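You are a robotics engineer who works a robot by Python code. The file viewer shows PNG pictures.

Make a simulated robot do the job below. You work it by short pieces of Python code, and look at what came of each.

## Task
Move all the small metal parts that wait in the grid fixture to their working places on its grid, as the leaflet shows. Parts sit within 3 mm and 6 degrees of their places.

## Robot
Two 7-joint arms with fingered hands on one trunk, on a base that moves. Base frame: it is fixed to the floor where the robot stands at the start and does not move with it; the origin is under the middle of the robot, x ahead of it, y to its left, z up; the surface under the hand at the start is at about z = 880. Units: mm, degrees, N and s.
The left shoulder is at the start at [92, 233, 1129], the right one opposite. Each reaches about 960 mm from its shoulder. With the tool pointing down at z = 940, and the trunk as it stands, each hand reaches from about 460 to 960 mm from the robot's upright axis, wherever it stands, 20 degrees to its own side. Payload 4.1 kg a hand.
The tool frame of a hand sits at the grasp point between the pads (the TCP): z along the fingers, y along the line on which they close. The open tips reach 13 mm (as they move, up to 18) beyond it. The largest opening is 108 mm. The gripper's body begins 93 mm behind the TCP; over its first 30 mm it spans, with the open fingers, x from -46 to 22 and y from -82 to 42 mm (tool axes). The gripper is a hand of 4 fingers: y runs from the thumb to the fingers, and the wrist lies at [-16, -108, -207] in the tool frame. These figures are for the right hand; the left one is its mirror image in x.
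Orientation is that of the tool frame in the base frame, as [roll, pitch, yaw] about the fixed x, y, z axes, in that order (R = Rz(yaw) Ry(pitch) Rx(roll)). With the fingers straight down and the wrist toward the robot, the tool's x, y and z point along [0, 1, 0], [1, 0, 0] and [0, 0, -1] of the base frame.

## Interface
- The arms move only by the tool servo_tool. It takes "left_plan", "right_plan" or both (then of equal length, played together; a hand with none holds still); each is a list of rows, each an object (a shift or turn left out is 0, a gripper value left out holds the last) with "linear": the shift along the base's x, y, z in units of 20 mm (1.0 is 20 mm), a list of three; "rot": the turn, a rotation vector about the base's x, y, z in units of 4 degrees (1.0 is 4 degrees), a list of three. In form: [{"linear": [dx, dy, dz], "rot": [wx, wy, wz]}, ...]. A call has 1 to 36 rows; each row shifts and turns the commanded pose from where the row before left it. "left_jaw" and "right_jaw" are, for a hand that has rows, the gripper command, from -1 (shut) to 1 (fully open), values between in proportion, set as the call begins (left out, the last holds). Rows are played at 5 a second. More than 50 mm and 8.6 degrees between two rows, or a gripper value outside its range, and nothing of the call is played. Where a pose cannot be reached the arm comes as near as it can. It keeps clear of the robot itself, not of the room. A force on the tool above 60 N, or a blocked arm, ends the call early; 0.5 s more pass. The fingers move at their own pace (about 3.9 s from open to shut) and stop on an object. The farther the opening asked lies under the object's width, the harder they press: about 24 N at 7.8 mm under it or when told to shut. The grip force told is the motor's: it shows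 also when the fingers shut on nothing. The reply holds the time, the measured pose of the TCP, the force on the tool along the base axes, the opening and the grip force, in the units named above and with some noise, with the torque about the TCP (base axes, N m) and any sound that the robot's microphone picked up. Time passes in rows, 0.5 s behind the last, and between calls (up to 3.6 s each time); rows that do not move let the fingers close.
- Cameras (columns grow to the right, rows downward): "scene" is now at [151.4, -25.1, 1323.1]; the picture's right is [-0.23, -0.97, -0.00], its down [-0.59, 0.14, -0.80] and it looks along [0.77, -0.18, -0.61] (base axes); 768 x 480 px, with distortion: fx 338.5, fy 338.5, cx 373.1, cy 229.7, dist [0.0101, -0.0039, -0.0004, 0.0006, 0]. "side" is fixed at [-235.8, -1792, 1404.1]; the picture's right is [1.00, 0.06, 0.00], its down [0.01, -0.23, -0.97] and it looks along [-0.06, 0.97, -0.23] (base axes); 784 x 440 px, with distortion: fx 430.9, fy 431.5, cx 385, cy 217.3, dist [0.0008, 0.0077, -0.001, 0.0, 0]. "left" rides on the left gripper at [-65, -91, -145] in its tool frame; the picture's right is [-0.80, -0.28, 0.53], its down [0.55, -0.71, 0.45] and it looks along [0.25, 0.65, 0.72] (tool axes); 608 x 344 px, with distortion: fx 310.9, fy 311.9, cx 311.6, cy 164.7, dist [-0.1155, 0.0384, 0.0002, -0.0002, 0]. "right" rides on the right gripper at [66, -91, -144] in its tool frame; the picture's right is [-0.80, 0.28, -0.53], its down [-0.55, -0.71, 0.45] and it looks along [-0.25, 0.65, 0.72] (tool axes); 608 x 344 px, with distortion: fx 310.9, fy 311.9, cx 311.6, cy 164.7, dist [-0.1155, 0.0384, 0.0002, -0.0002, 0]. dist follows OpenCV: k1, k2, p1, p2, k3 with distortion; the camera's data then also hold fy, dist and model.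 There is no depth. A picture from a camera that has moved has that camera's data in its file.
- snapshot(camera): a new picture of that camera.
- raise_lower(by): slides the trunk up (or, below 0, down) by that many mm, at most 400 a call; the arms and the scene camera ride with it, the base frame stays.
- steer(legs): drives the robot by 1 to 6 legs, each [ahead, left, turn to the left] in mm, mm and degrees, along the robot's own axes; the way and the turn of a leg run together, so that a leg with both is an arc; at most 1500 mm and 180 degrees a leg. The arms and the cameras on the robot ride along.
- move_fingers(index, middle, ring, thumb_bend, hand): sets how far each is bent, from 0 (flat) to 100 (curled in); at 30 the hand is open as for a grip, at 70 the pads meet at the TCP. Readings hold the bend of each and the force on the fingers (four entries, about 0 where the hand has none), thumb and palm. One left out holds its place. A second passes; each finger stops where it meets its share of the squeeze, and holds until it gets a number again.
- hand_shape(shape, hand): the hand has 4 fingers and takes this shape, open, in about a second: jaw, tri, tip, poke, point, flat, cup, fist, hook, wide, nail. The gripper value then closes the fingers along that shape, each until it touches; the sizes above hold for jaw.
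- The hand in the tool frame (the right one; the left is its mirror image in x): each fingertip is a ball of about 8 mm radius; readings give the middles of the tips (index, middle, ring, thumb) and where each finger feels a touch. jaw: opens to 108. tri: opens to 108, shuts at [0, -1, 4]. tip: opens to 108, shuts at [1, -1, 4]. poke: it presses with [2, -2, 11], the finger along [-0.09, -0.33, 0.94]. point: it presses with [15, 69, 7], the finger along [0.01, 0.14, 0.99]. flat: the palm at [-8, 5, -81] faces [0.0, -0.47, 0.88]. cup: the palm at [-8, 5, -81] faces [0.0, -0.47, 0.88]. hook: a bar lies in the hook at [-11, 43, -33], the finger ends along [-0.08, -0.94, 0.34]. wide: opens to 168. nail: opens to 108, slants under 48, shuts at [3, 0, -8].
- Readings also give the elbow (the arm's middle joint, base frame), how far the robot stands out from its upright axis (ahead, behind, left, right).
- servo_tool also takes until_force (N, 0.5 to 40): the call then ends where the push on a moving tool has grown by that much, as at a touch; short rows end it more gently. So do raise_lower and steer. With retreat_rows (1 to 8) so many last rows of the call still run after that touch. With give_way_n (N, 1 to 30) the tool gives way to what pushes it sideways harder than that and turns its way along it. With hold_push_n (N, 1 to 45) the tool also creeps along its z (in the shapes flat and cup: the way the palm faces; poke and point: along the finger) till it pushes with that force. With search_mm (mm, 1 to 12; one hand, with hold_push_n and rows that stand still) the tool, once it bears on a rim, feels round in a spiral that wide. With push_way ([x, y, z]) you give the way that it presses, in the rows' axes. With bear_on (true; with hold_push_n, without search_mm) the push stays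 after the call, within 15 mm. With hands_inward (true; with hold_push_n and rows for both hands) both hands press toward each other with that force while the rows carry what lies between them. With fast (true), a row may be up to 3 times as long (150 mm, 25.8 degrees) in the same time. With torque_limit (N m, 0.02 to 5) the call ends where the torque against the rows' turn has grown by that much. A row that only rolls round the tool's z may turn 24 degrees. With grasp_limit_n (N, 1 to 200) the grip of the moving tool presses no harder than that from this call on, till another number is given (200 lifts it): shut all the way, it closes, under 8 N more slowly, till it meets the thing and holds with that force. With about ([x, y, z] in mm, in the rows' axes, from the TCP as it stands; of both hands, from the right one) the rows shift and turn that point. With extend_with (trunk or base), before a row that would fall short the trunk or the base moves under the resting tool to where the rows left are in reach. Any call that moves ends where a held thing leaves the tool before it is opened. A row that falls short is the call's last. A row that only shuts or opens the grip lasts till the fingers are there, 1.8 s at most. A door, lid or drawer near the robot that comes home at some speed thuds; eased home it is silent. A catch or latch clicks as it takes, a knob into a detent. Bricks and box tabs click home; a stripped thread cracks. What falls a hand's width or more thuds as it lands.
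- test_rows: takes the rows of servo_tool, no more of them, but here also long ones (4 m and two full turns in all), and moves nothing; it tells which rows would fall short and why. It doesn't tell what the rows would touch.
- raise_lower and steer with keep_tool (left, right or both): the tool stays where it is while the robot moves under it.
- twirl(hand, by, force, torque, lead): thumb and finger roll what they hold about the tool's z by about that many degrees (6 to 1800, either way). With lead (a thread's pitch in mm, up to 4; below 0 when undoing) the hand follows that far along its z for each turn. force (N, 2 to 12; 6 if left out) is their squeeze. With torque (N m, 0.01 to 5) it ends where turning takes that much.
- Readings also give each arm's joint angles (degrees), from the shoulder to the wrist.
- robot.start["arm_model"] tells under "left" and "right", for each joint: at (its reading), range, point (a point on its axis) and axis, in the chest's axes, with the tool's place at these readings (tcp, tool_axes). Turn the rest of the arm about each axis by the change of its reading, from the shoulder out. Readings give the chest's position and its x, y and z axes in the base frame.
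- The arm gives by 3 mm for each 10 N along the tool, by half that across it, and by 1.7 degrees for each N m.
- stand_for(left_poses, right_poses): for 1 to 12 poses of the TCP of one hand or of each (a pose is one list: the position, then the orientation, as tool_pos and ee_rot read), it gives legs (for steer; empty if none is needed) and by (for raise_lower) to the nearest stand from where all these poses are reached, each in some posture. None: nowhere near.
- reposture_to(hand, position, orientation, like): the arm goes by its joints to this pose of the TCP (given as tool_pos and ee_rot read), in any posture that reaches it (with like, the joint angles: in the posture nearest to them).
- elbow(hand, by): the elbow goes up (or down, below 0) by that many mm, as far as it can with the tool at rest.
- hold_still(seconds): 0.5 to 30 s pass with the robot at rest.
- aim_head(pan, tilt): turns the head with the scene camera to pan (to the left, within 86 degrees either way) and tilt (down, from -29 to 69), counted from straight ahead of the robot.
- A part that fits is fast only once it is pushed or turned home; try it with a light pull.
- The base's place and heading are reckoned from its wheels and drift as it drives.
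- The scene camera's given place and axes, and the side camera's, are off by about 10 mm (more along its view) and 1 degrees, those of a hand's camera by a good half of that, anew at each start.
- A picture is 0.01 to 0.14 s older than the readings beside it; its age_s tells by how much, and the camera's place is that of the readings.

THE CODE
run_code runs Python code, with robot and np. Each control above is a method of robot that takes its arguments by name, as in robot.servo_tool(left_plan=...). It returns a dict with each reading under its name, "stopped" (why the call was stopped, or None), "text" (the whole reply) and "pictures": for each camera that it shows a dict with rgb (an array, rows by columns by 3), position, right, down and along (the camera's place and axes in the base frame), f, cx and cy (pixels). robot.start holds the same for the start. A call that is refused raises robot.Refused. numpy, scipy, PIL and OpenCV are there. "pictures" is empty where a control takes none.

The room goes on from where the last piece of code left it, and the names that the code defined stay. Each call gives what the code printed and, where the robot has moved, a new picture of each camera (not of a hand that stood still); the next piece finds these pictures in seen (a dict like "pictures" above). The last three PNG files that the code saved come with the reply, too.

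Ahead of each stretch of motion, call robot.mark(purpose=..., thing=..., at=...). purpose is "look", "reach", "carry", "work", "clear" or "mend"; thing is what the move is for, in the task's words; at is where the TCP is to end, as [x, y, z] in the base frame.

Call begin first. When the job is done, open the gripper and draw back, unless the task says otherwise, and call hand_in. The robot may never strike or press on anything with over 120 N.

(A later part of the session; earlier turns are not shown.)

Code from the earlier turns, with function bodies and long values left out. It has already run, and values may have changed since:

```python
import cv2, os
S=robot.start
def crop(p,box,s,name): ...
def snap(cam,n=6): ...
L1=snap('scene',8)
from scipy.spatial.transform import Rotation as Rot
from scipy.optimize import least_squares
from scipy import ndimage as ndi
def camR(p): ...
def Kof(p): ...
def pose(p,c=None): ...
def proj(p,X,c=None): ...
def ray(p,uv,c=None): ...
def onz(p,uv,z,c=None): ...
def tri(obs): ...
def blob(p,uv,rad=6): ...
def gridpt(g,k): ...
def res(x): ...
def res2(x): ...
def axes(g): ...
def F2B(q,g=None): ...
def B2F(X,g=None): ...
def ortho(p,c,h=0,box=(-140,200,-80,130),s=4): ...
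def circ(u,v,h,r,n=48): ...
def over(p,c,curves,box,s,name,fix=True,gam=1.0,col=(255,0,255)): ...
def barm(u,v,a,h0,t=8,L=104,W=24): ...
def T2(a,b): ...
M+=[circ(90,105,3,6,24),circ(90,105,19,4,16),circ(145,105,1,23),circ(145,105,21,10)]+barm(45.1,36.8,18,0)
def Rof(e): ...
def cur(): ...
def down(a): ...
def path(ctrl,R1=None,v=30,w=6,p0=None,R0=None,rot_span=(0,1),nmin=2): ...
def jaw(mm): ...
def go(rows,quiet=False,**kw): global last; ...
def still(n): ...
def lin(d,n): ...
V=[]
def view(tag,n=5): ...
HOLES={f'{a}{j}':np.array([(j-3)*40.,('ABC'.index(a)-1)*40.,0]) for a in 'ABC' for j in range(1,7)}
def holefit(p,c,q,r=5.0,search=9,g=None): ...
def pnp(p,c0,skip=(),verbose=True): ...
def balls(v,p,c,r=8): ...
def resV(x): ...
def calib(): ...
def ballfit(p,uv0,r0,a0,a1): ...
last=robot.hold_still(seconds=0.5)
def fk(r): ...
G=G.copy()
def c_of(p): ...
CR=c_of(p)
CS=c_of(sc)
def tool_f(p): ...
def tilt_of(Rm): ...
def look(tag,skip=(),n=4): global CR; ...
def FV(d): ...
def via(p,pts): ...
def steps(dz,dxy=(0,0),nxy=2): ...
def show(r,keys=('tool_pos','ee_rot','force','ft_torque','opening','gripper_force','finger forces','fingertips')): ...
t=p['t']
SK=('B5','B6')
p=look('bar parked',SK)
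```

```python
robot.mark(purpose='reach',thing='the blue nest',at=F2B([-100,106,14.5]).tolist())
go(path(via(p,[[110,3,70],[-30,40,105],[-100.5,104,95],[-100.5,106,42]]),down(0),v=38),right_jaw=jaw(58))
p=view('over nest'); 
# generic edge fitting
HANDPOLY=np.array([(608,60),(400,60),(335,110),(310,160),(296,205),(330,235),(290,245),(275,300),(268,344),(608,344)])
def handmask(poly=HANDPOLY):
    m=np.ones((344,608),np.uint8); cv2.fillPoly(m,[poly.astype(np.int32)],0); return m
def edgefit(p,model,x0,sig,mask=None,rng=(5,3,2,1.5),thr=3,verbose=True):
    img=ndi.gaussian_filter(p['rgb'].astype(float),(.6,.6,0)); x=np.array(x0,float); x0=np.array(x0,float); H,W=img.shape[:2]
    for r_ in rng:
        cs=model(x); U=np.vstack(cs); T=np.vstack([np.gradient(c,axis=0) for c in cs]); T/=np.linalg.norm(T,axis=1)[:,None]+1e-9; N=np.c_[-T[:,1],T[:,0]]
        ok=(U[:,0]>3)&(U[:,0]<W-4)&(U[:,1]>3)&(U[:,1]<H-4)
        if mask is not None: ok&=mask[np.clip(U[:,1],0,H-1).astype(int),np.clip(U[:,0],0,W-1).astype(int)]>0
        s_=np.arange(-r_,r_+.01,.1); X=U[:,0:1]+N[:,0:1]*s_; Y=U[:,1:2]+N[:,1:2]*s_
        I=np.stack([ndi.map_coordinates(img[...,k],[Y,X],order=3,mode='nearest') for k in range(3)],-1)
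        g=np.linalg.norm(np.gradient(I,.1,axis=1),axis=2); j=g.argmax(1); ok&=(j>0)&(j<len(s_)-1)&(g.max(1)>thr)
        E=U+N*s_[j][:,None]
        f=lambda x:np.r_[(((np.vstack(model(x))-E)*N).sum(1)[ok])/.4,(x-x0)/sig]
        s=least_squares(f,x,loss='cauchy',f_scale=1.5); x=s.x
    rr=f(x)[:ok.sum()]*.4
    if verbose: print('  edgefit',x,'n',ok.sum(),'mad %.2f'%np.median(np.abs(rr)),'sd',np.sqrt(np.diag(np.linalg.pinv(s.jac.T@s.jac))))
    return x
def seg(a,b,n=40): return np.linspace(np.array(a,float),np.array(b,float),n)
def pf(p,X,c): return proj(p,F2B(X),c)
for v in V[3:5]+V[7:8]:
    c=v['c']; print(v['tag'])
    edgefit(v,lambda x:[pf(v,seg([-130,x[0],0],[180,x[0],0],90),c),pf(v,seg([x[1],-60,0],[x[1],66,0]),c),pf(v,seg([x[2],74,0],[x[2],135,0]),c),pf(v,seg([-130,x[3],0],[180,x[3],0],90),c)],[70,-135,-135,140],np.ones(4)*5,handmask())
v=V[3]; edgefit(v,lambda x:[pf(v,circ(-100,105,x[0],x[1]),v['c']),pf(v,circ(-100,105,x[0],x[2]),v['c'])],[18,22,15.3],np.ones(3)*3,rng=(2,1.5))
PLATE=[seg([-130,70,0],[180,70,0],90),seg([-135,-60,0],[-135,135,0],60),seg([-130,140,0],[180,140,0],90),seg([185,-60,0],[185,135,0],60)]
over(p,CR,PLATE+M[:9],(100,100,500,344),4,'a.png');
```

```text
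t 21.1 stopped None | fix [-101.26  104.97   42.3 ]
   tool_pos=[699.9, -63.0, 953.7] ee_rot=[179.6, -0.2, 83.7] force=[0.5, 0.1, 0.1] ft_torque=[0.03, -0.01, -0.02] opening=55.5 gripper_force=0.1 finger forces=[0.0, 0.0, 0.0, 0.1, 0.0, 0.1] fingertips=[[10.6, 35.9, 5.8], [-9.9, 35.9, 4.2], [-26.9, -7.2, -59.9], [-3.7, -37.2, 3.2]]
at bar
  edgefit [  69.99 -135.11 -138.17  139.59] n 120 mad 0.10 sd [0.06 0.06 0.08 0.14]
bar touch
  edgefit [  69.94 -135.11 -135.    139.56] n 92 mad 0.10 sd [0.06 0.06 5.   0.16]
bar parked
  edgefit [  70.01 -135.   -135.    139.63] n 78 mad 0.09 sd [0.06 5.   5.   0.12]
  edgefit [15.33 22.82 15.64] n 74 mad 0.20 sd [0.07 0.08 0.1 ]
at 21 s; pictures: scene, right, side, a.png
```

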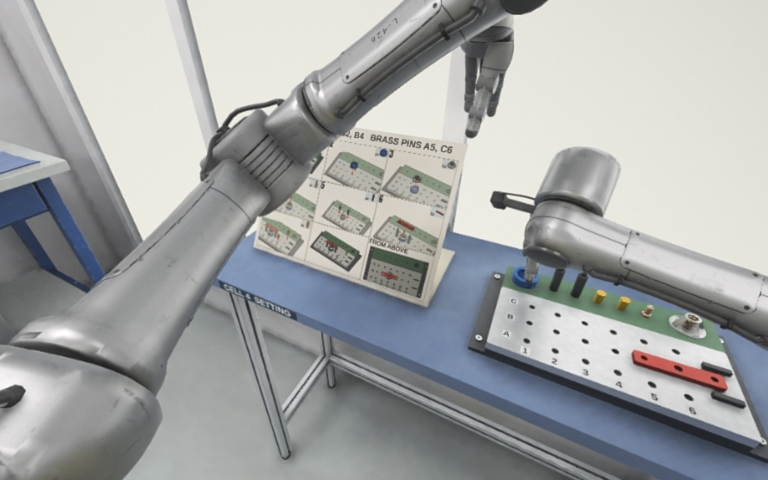

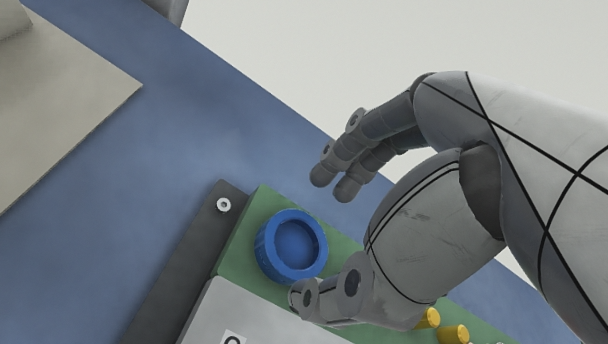

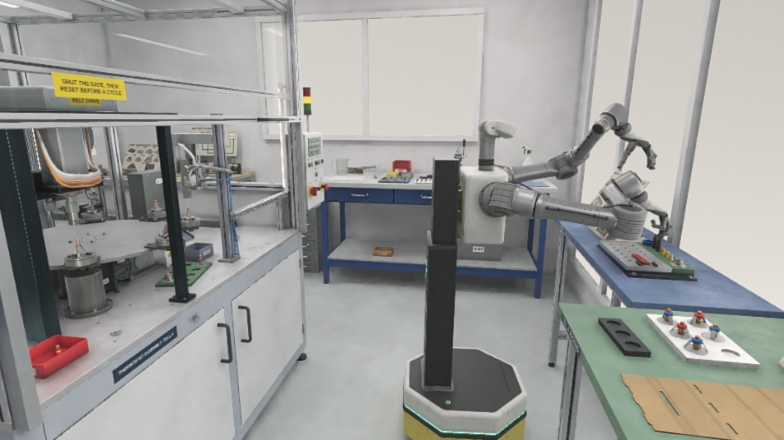

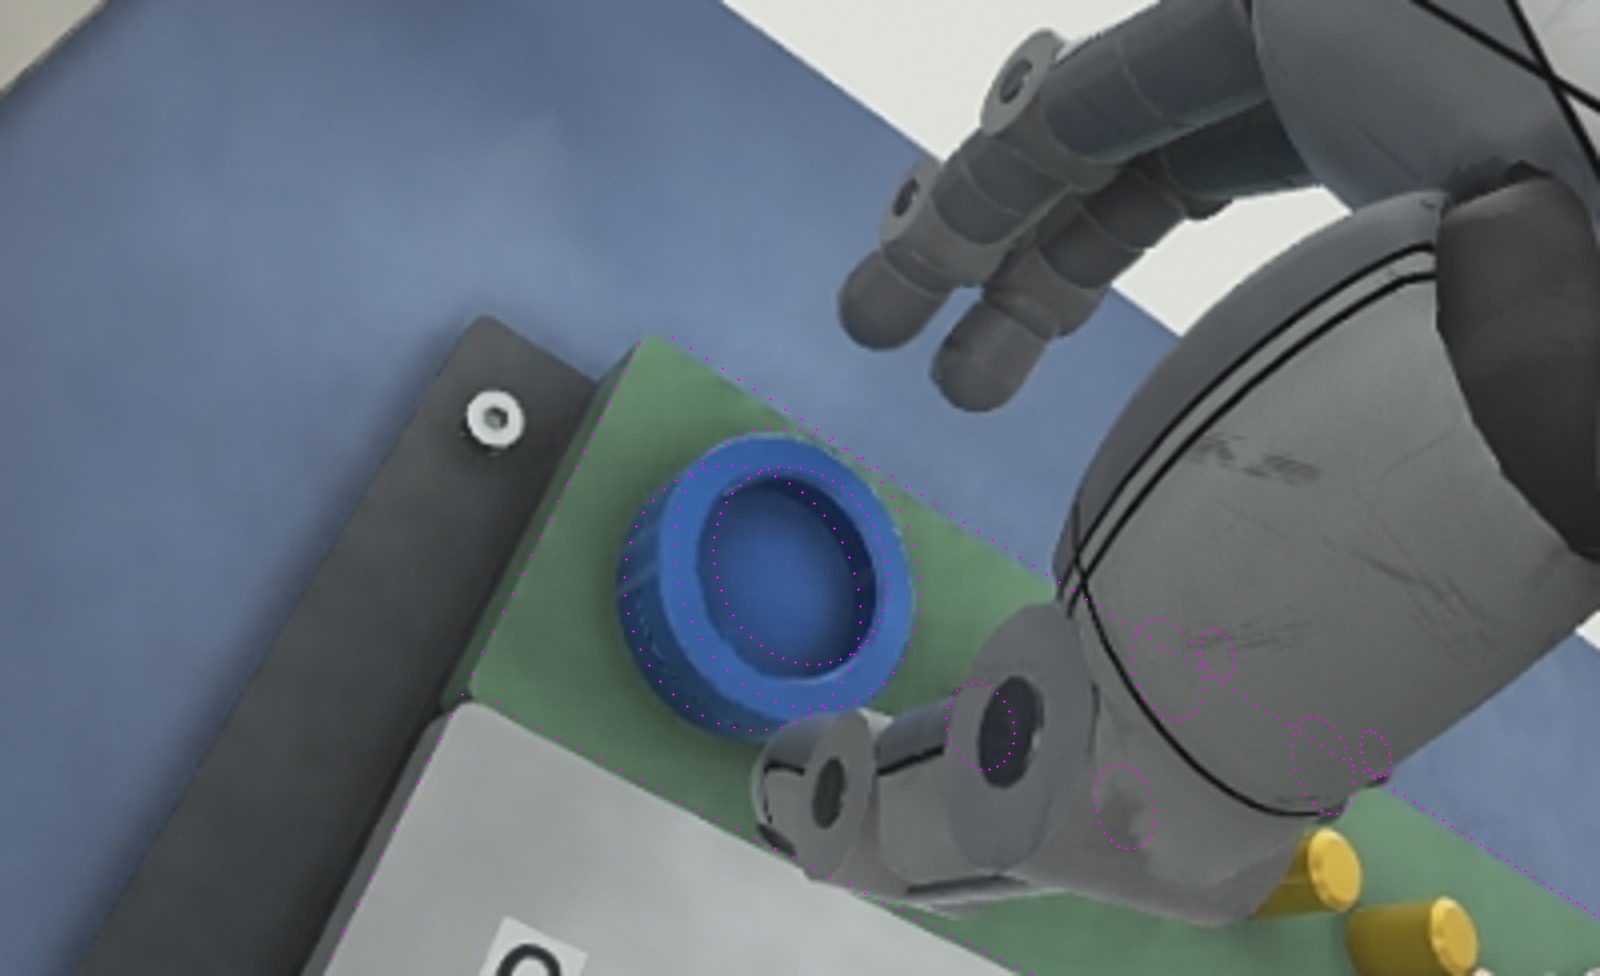

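```python
PLATE=[seg([-130,70,0],[180,70,0],110),seg([-135.1,-60,0],[-135.1,65,0],50),seg([-130,139.6,0],[180,139.6,0],110),seg([184.7,-60,0],[184.7,135,0],70)]
def setpose(p,c):
    p['c']=c; R_,t_=pose(p,c); eu,ev=axes(G); p['Rf']=np.array([eu,ev,[0,0,1]])@R_; p['tf']=B2F(t_)
    t,Rm=tool_f(p); p['t']=t; p['Rm']=Rm
    print('  tool by vision',t,'lean u,v / yaw',tilt_of(Rm),' vision-reading',t-B2F(p['tcp']))
CRm=np.mean([v['c'] for v in V[2:6]+V[7:8]],0); print(CRm)
def look2(tag,extra=(),p=None,mask=None):
    p=view(tag,4) if p is None else p
    c=edgefit(p,lambda c:[pf(p,q,c) for q in PLATE+list(extra)],CRm,np.array([.7,.7,.7,.06,.06,.06]),handmask() if mask is None else mask)
    p['holes']={}; setpose(p,c); return p
NEST=[circ(-100,105,15.4,22.8,70),circ(-100,105,15.4,15.6,60)]
p=look2('over nest',NEST,p=p)
go(path(via(p,[[-101,106.3,28],[-101,106.3,14.6]]),down(0),v=12))
p=look2('at nest',NEST)
go(still(3),right_jaw=-1,grasp_limit_n=10)
p=look2('nest grip',NEST)
over(p,p['c'],PLATE+NEST,(170,130,430,344),5,'a.png');
```

```text
[-5.06 -0.62  6.02 -0.36  0.24  0.03]
  edgefit [-4.68 -1.61  6.41 -0.4   0.25  0.45] n 102 mad 0.19 sd [0.25 0.31 0.27 0.08 0.06 0.11]
  tool by vision [-101.1   105.71   42.6 ] lean u,v / yaw [-0.35  0.46 -0.33]  vision-reading [0.17 0.73 0.3 ]
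t 22.1 stopped None | fix [-99.92 107.34  14.6 ]
   tool_pos=[702.1, -64.6, 926.0] ee_rot=[180.0, 0.1, 83.6] force=[0.3, -0.1, -0.7] ft_torque=[-0.03, 0.03, -0.02] opening=55.5 gripper_force=0.2 finger forces=[0.1, 0.1, 0.1, 0.0, 0.0, 0.0] fingertips=[[10.6, 35.9, 5.8], [-9.9, 35.9, 4.2], [-26.9, -7.2, -59.9], [-3.7, -37.2, 3.2]]
  edgefit [-4.77 -0.64  5.43 -0.4   0.25  0.43] n 53 mad 0.16 sd [0.21 0.27 0.37 0.07 0.06 0.12]
  tool by vision [-101.29  106.41   15.73] lean u,v / yaw [-0.22 -0.12 -0.44]  vision-reading [-1.38 -0.93  1.13]
t 24.2 stopped None | fix [-99.72 107.36  14.6 ]
   tool_pos=[702.1, -64.8, 926.0] ee_rot=[180.0, 0.1, 83.6] force=[0.7, -0.4, 0.2] ft_torque=[-0.01, -0.02, 0.01] opening=37.3 gripper_force=9.9 finger forces=[6.2, 3.9, 0.0, 0.0, 9.6, 0.0] fingertips=[[9.9, 25.2, 5.1], [-10.3, 24.8, 3.6], [-26.5, -6.7, -68.9], [-2.7, -29.8, 2.7]]
   + right_mean force [0.46, -0.04, 0.18]
   + right_touch [[8.9, 20.3, 5.3], [-8.9, 19.7, 3.9], None, [-0.5, -24.3, 2.9]]
  edgefit [-4.62 -0.77  4.7  -0.41  0.25  0.58] n 57 mad 0.27 sd [0.22 0.31 0.59 0.09 0.06 0.13]
  tool by vision [-101.18  106.     16.3 ] lean u,v / yaw [-0.33 -0.1  -0.57]  vision-reading [-1.46 -1.36  1.7 ]
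at 24 s; pictures: scene, right, side, a.png
```

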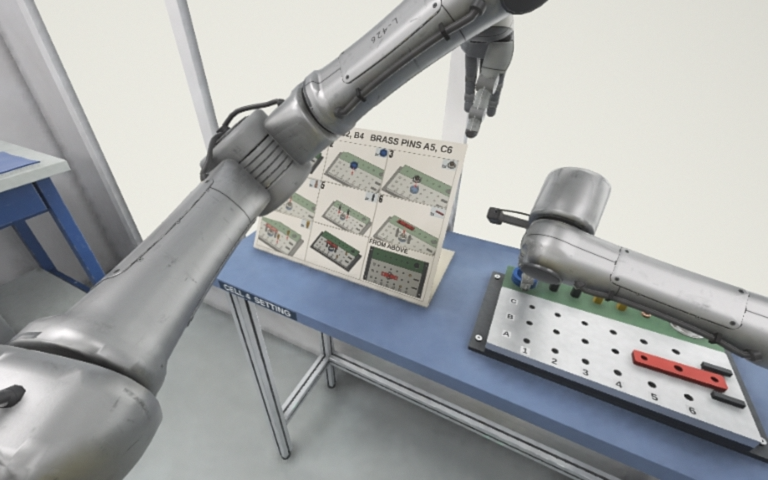

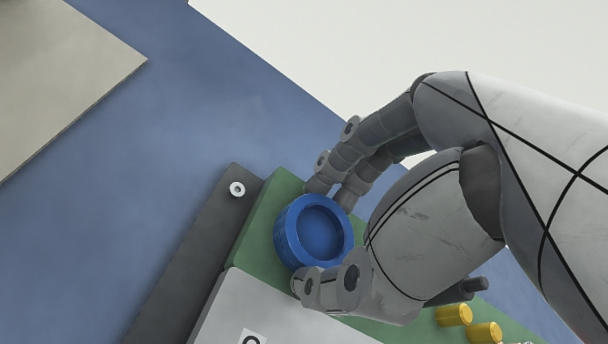

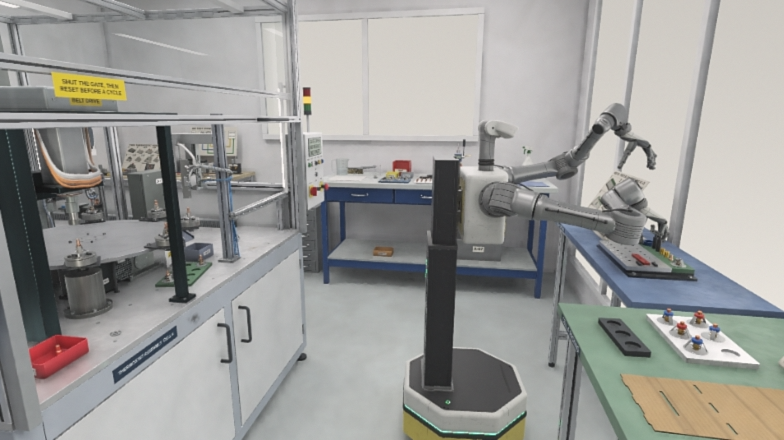

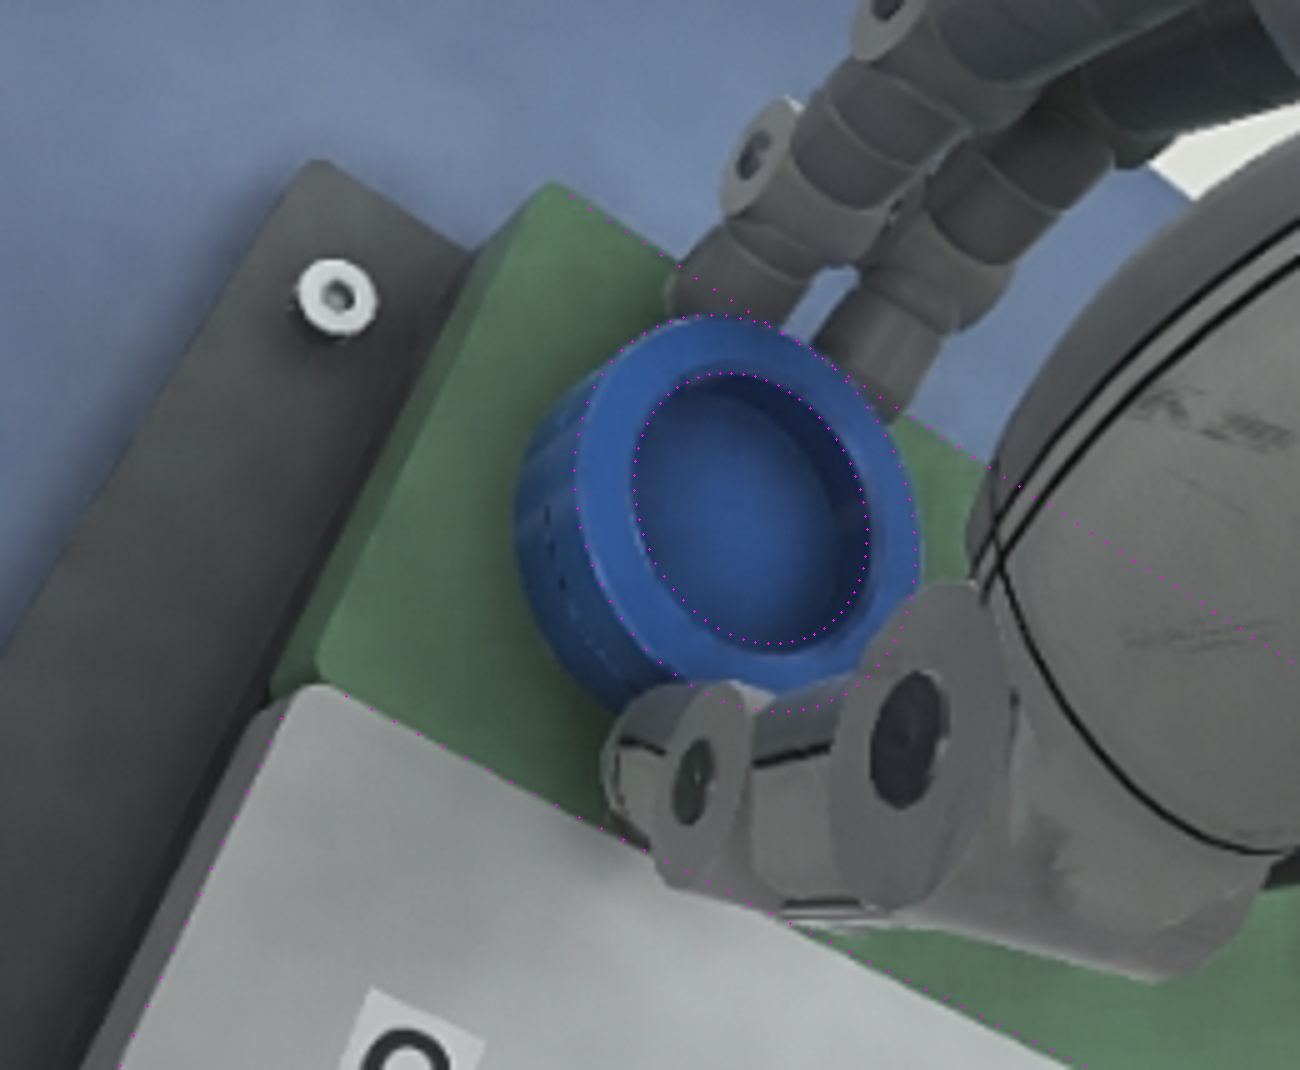

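```python
robot.mark(purpose='carry',thing='the blue nest to B3',at=F2B([-1,1.5,15]).tolist())
pg=p; op=last['right_opening']
go(steps([1.5,3.5,5,6,6,5]))
assert last['stopped'] is None and abs(last['right_opening']-op)<2
pl=view('nest lifted',2)
p0=cur()[0]
go(path([p0+FV([8,-45,8]),p0+FV([100,-104.7,8]),p0+FV([100,-104.7,-4])],down(0),v=28))
p=look('nest over B3',('B5','B6','B3'))
sc=snap('scene',5); pnp(sc,CS,skip=('B5','B6','B3'))
crop(p,(170,130,430,344),5,'a.png'); crop(sc,(530,280,660,380),9,'b.png')
```

```text
t 25.9 stopped None | fix [-101.36  105.87   41.4 ]
   tool_pos=[700.8, -63.0, 952.8] ee_rot=[180.0, 0.1, 83.6] force=[-0.9, -0.6, -0.5] ft_torque=[0.01, 0.01, -0.01] opening=36.1 gripper_force=10.3 finger forces=[5.7, 3.5, 0.1, 0.1, 9.3, 0.0] fingertips=[[9.4, 24.6, 4.5], [-10.3, 24.8, 3.6], [-28.1, -3.7, -70.8], [-3.4, -30.8, 2.7]]
   + right_touch [[9.3, 18.8, 5.1], [-9.1, 19.6, 4.3], None, [-1.1, -24.8, 2.8]]
t 28.2 stopped None | fix [-0.19  1.09 37.5 ]
   tool_pos=[585.5, -152.0, 948.9] ee_rot=[180.0, 0.0, 83.7] force=[-0.5, -0.1, -0.1] ft_torque=[0.03, 0.02, 0.01] opening=36.8 gripper_force=10.1 finger forces=[5.8, 4.0, 0.0, 0.0, 9.7, 0.0] fingertips=[[9.4, 24.6, 4.5], [-9.8, 24.5, 3.7], [-28.1, -3.7, -70.8], [-3.4, -30.8, 2.7]]
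   + right_touch [[9.1, 19.1, 4.7], [-7.9, 18.9, 4.3], None, [-1.1, -25.3, 3.1]]
pnp 7 rms 0.03 r 5.02 c [-6.69 -1.24  5.66 -0.27  0.44 -0.06]
  tool by vision [-1.03  1.69 38.27] lean u,v / yaw [ 0.22  0.04 -0.08]  vision-reading [-0.84  0.6   0.77]
pnp 11 rms 0.05 r 4.56 c [  3.27  -7.12 -12.1    0.01   1.24   0.69]
at 28 s; pictures: scene, right, side, a.png, b.png
```

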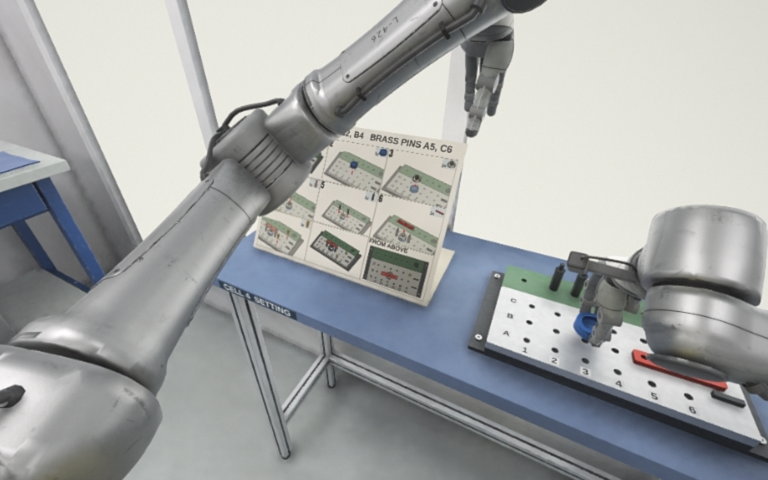

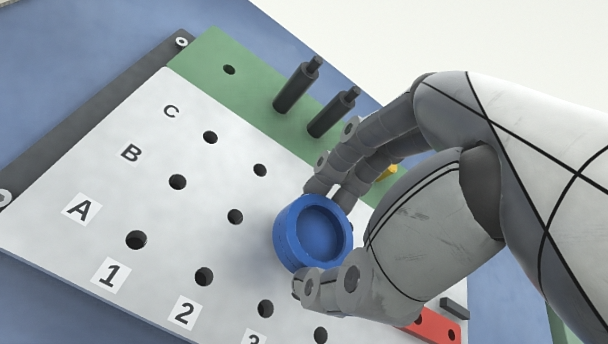

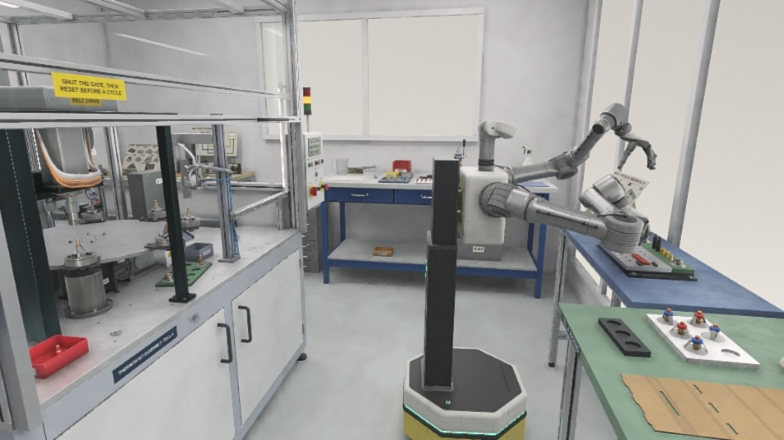

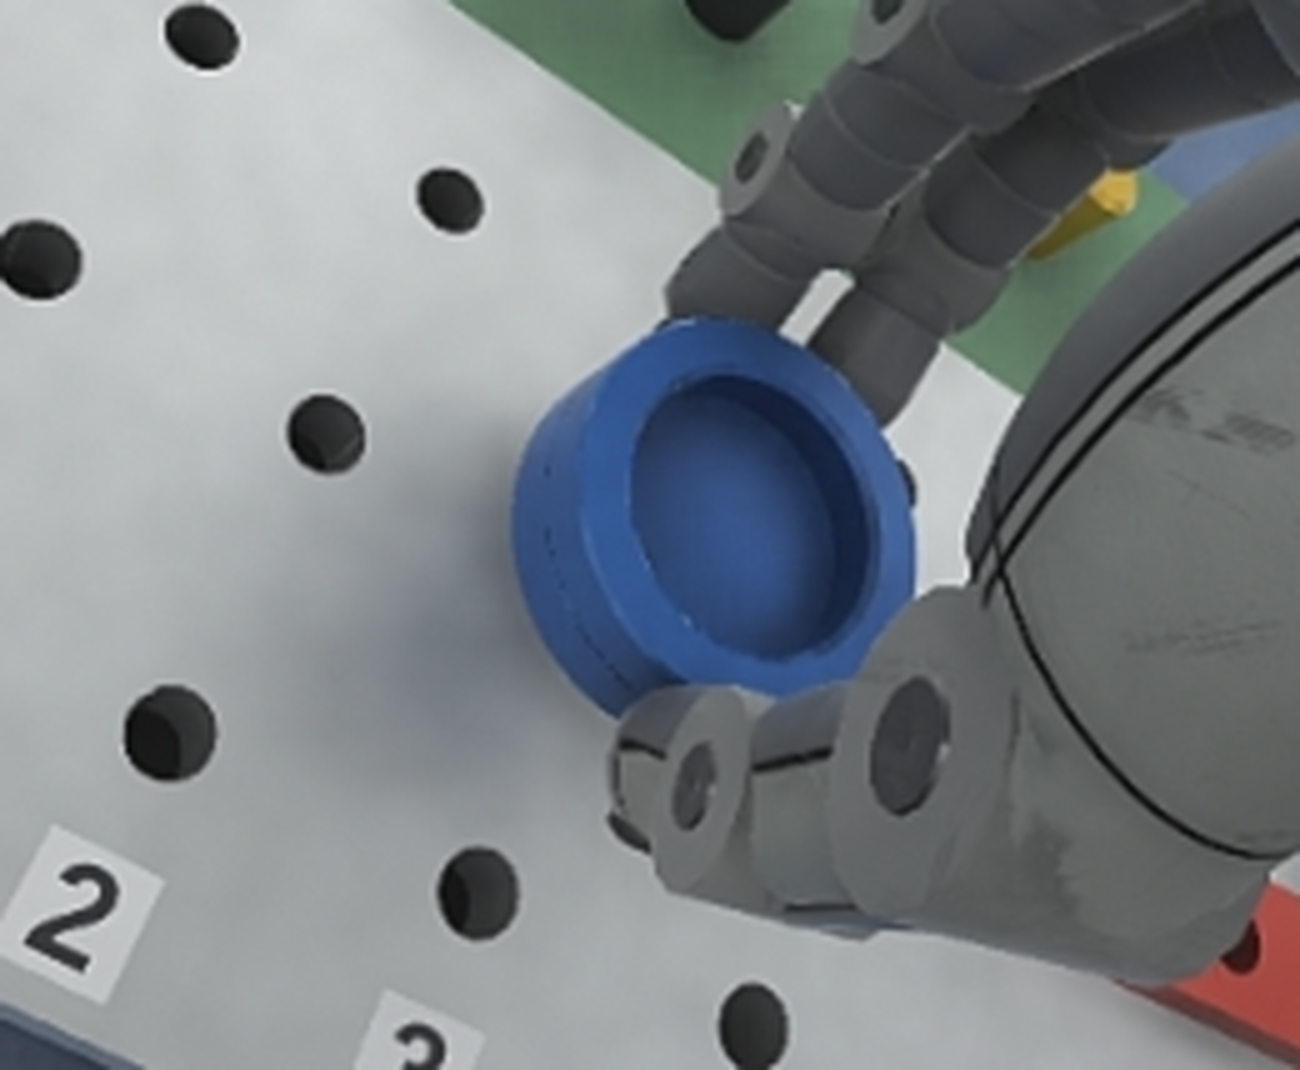

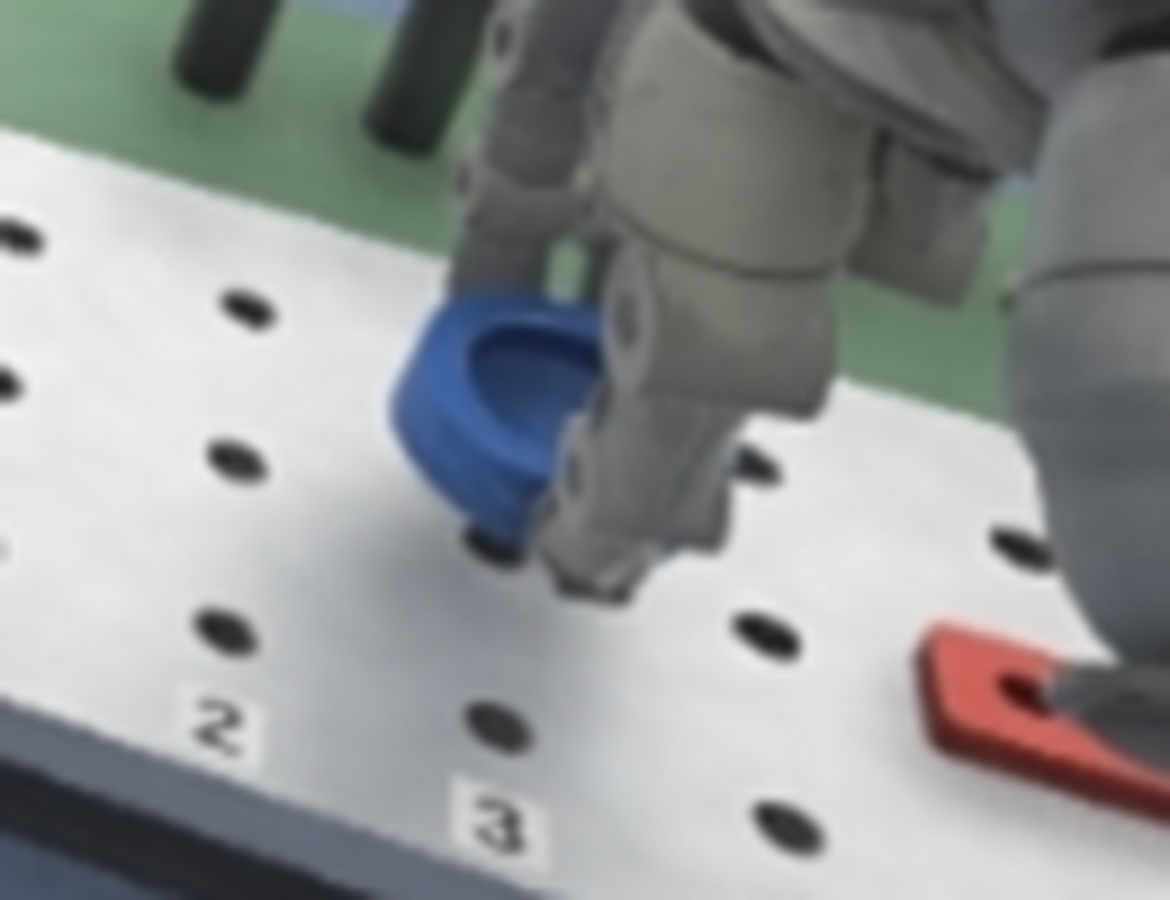

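```python
def partR(x): return Rot.from_rotvec(np.radians([-x[4],x[3],0])).as_matrix()   # x[3]: top leans to +u, x[4]: top leans to +v
def place(x,Q): return np.array(x[:3])+np.asarray(Q)@partR(x).T
def azim(p,x):
    d=p['tf']-np.array(x[:3]); return np.arctan2(d[1],d[0])
def arc(h,r,a0,a1,n): a=np.linspace(a0,a1,n); return np.c_[r*np.cos(a),r*np.sin(a),h+0*a]
def sides(az,r,h0,h1,n=10,D=115):
    b=np.arccos(r/D); return [seg([r*np.cos(az+s*b),r*np.sin(az+s*b),h0],[r*np.cos(az+s*b),r*np.sin(az+s*b),h1],n) for s in(1,-1)]
def nestm(az,r=23,h=15.6,ri=15.7):
    return [arc(h-.3,r-.1,az+1.5,az+2*np.pi-1.5,50),arc(h,ri,0,2*np.pi,70),arc(0.3,r-.1,az-1.25,az+1.25,40)]+sides(az,r,2,h-2)
FM=handmask(np.array([(608,60),(420,60),(365,225),(350,245),(338,263),(295,263),(285,300),(320,325),(608,344)]))
for v in [V[1],V[3],V[8],V[9]]:
    x0=[-100,105,0,0,0]; az=azim(v,x0); v['c']=c_of(v)
    edgefit(v,lambda d:[pf(v,place(x0,q),v['c']) for q in nestm(az,*d)],[23,15.6,15.7],np.ones(3)*2,FM,rng=(2,1.5))
def fitpart(p,mfun,x0,sig,mask=FM,rng=(3,2,1.5),name='a.png',box=(240,160,400,320),s=7,gam=.7):
    az=azim(p,x0); Q=mfun(az)
    x=edgefit(p,lambda x:[pf(p,place(x,q),p['c']) for q in Q],x0,np.array(sig,float),mask,rng=rng)
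    if name: over(p,p['c'],[place(x,q) for q in Q],box,s,name,gam=gam)
    if 't' in p: print('  in tool',(x[:3]-p['t'])@p['Rm'])
    return x
fitpart(pg,nestm,[-100,105,0,0,0],[2,2,.5,3,3],name='b.png')
x=fitpart(p,nestm,[0,0,23,0,0],[2,2,.5,3,3])
print('peg tip',place(x,[0,0,-12]))
print(holefit(p,p['c'],[-100,105,0]))
```

```text
edgefit [23.1  15.11 16.06] n 174 mad 0.20 sd [0.06 0.08 0.06]
  edgefit [23.1  15.06 15.97] n 173 mad 0.23 sd [0.05 0.06 0.05]
  edgefit [23.05 14.95 16.08] n 144 mad 0.28 sd [0.05 0.08 0.05]
  edgefit [23.   15.03 16.04] n 143 mad 0.33 sd [0.04 0.07 0.05]
  edgefit [-99.71 104.84   0.44  -0.64  -2.46] n 144 mad 0.20 sd [0.13 0.21 0.26 0.41 0.36]
  in tool [-1.56 -1.12 15.85]
  edgefit [ 0.53  0.24 22.11 -1.16 -2.03] n 138 mad 0.30 sd [0.14 0.24 0.3  0.41 0.41]
  in tool [-1.5  -1.46 16.16]
peg tip [ 0.77  0.67 10.12]
(array([228.72,  69.09]), array([-99.94, 104.95,   0.  ]), np.float64(4.985552269220356))
at 28 s; pictures: b.png, a.png
```

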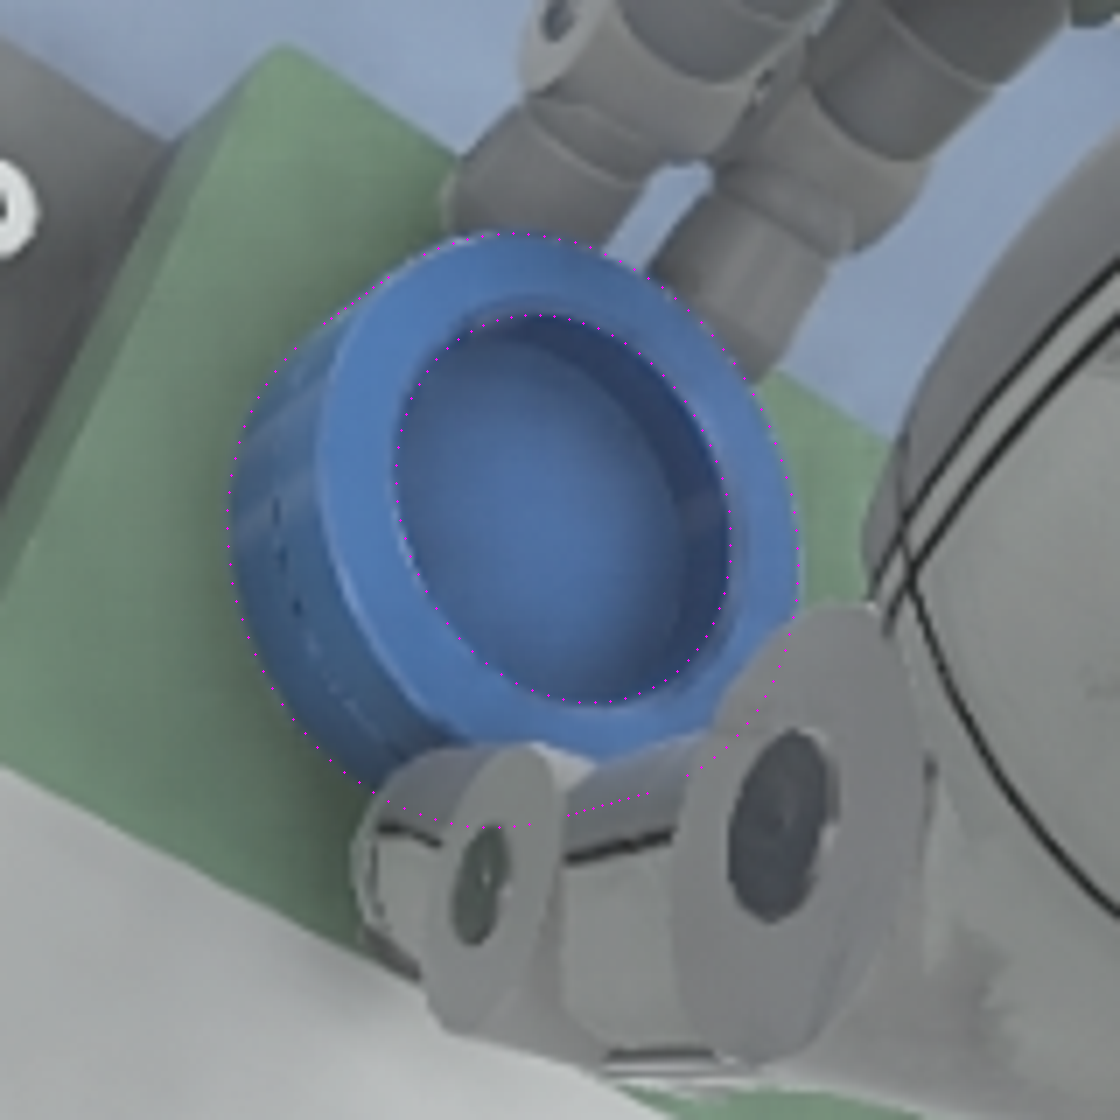

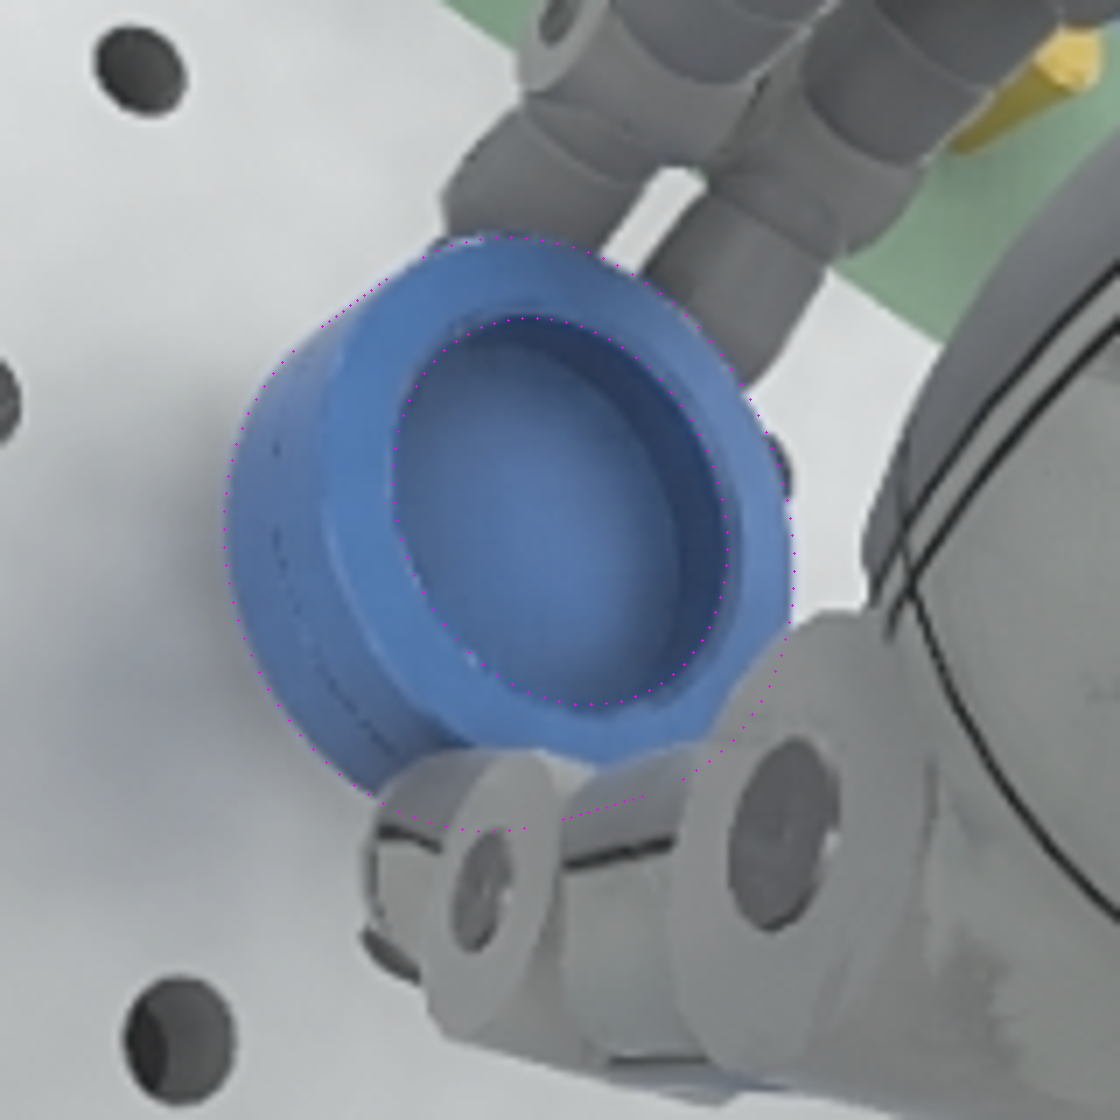

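```python
HOLES['N']=np.array([-100,105,0.])
nm=lambda az:nestm(az,23.05,15,16.05)
fitpart(pg,nm,[-100,105,0,0,0],[2,2,.5,3,3],name=None)
x=fitpart(p,nm,[0,0,22.7,0,0],[2,2,.5,3,3],name=None)
tip=place(x,[0,0,-10]); print(tip)
assert np.hypot(*tip[:2])<1.5
go(steps([-2,-3,-3]+[-1.5]*11,-tip[:2]),until_force=4)
p=look('nest in',('B5','B6','B3'))
x=fitpart(p,nm,[0,0,p['t'][2]-15.6,0,0],[2,2,.7,3,3])
```

```text
edgefit [-99.91 104.42   1.19  -0.31  -1.12] n 143 mad 0.21 sd [0.12 0.19 0.24 0.3  0.33]
  in tool [-1.37 -1.54 15.11]
  edgefit [ 0.33  0.04 22.66 -0.14 -1.52] n 139 mad 0.18 sd [0.11 0.17 0.21 0.31 0.33]
  in tool [-1.3  -1.66 15.62]
[ 0.36  0.3  12.66]
t 31.9 stopped stopped in row 14 (right hand): the force on the tool changed by as much as was asked; the commanded pose now lies on the row's line, as far along as the tool got | fix [-0.5   1.15 16.5 ]
   tool_pos=[585.6, -151.7, 927.9] ee_rot=[180.0, 0.0, 83.6] force=[1.5, -0.3, 1.7] ft_torque=[0.03, -0.01, 0.05] opening=36.9 gripper_force=10.2 finger forces=[6.5, 4.3, 0.0, 0.1, 9.6, 0.0] fingertips=[[9.4, 24.6, 4.5], [-9.8, 24.5, 3.7], [-28.1, -3.7, -70.8], [-3.6, -29.4, 2.6]]
   + right_touch [[8.7, 18.8, 4.7], [-7.2, 18.9, 3.6], None, [-0.1, -24.5, 3.0]]
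pnp 7 rms 0.05 r 5.02 c [-6.45 -0.14  6.18 -0.28  0.32 -0.02]
  tool by vision [-1.07  1.72 15.1 ] lean u,v / yaw [ 0.22  0.02 -0.13]  vision-reading [-0.57  0.57 -1.4 ]
  edgefit [ 0.5   0.31 -0.41 -0.84 -1.51] n 142 mad 0.28 sd [0.12 0.19 0.24 0.33 0.42]
  in tool [-1.51 -1.41 15.51]
at 32 s; pictures: scene, right, side, a.png
```

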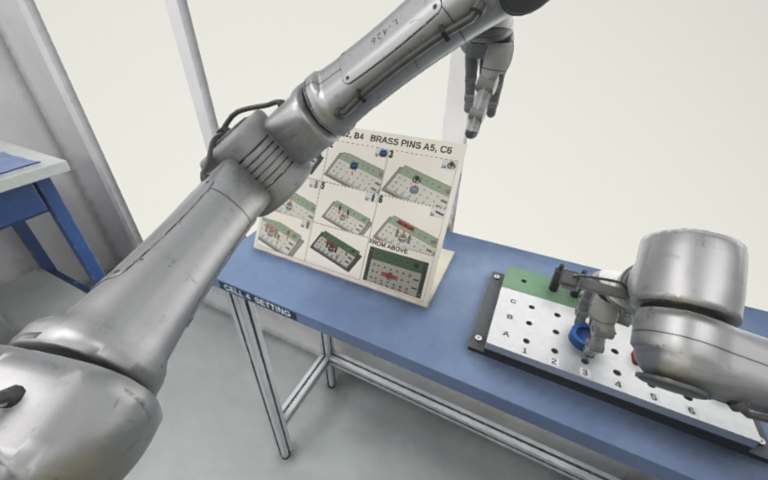

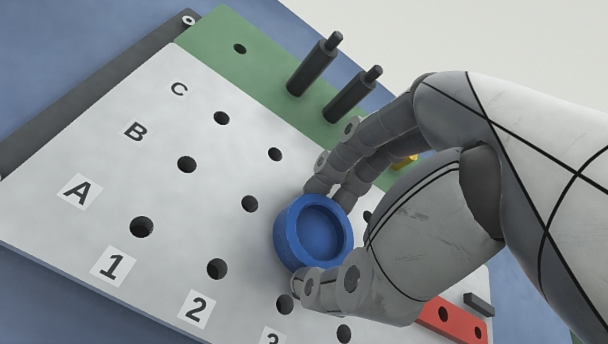

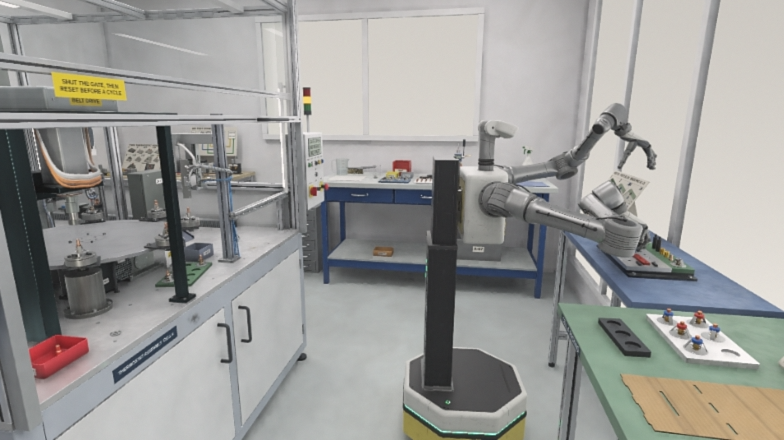

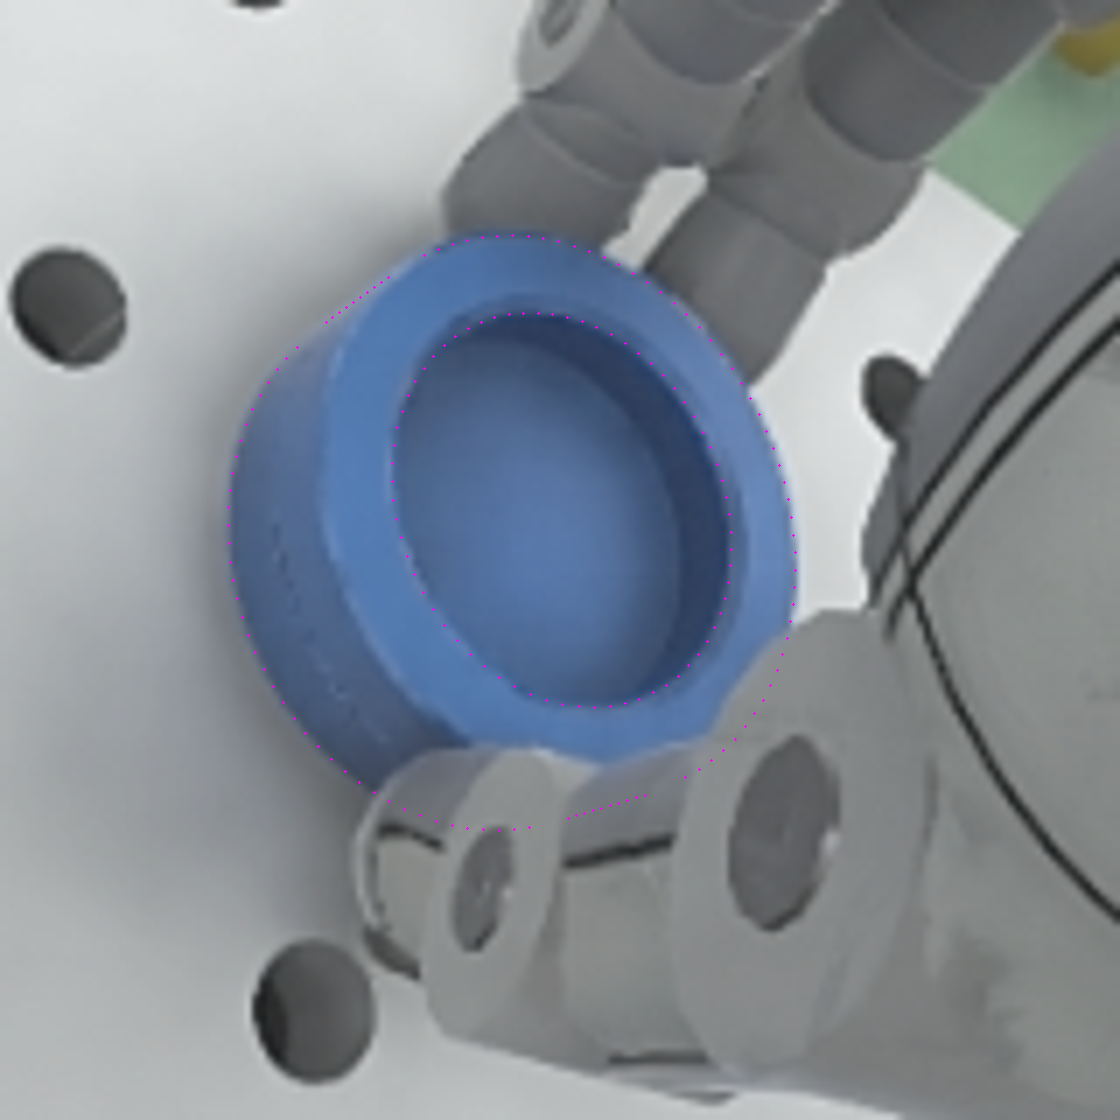

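```python
robot.mark(purpose='clear',thing='the blue nest',at=F2B([-1,2,40]).tolist())
go(still(1),right_jaw=jaw(55))
p=look('nest released',('B5','B6','B3'))
fitpart(p,nm,[0,0,0,0,0],[2,2,.7,3,3],name=None)
robot.mark(purpose='reach',thing='the flanged body',at=F2B([144,106,24]).tolist())
go(path(via(p,[[-1,2,55],[90,60,85],[143,104,75],[144,106,55]]),down(0),v=34))
p=look2('over body')
crop(p,(230,190,390,330),8,'a.png')
crop(L1,(655,300,715,345),16,'b.png')
```

```text
t 33.6 stopped None | fix [-0.38  0.97 16.2 ]
   tool_pos=[585.4, -151.8, 927.6] ee_rot=[180.0, 0.0, 83.6] force=[-1.0, 0.0, 0.6] ft_torque=[-0.04, -0.02, 0.0] opening=55.0 gripper_force=0.1 finger forces=[0.0, 0.0, 0.0, 0.1, 0.0, 0.0] fingertips=[[8.6, 35.0, 3.9], [-9.4, 35.5, 4.5], [-27.2, -6.5, -58.9], [-3.1, -36.5, 3.2]]
   + right_mean force [0.48, 0.15, 0.41]
pnp 7 rms 0.04 r 5.02 c [-6.62  0.02  6.21 -0.23  0.36 -0.02]
  tool by vision [-0.96  1.52 14.75] lean u,v / yaw [ 0.24  0.03 -0.12]  vision-reading [-0.58  0.55 -1.45]
  edgefit [ 0.36  0.33 -0.28 -0.9  -1.61] n 138 mad 0.19 sd [0.12 0.18 0.22 0.32 0.33]
  in tool [-1.26 -1.19 15.03]
t 36.0 stopped None | fix [145.41 106.18  54.9 ]
   tool_pos=[673.9, -308.3, 966.3] ee_rot=[-180.0, 0.0, 83.7] force=[0.5, -0.3, 0.2] ft_torque=[0.01, 0.02, 0.02] opening=55.0 gripper_force=0.1 finger forces=[0.0, 0.0, 0.0, 0.0, 0.0, 0.1] fingertips=[[8.6, 35.0, 3.9], [-9.4, 35.5, 4.5], [-27.2, -6.5, -58.9], [-3.1, -36.5, 3.2]]
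  edgefit [-5.45  0.62  5.97 -0.38  0.24  0.02] n 143 mad 0.09 sd [0.8  0.62 0.29 0.06 0.06 0.03]
  tool by vision [143.43 105.97  53.8 ] lean u,v / yaw [ 0.04 -0.19 -0.  ]  vision-reading [-1.98 -0.22 -1.1 ]
at 36 s; pictures: scene, right, side, a.png, b.png
```

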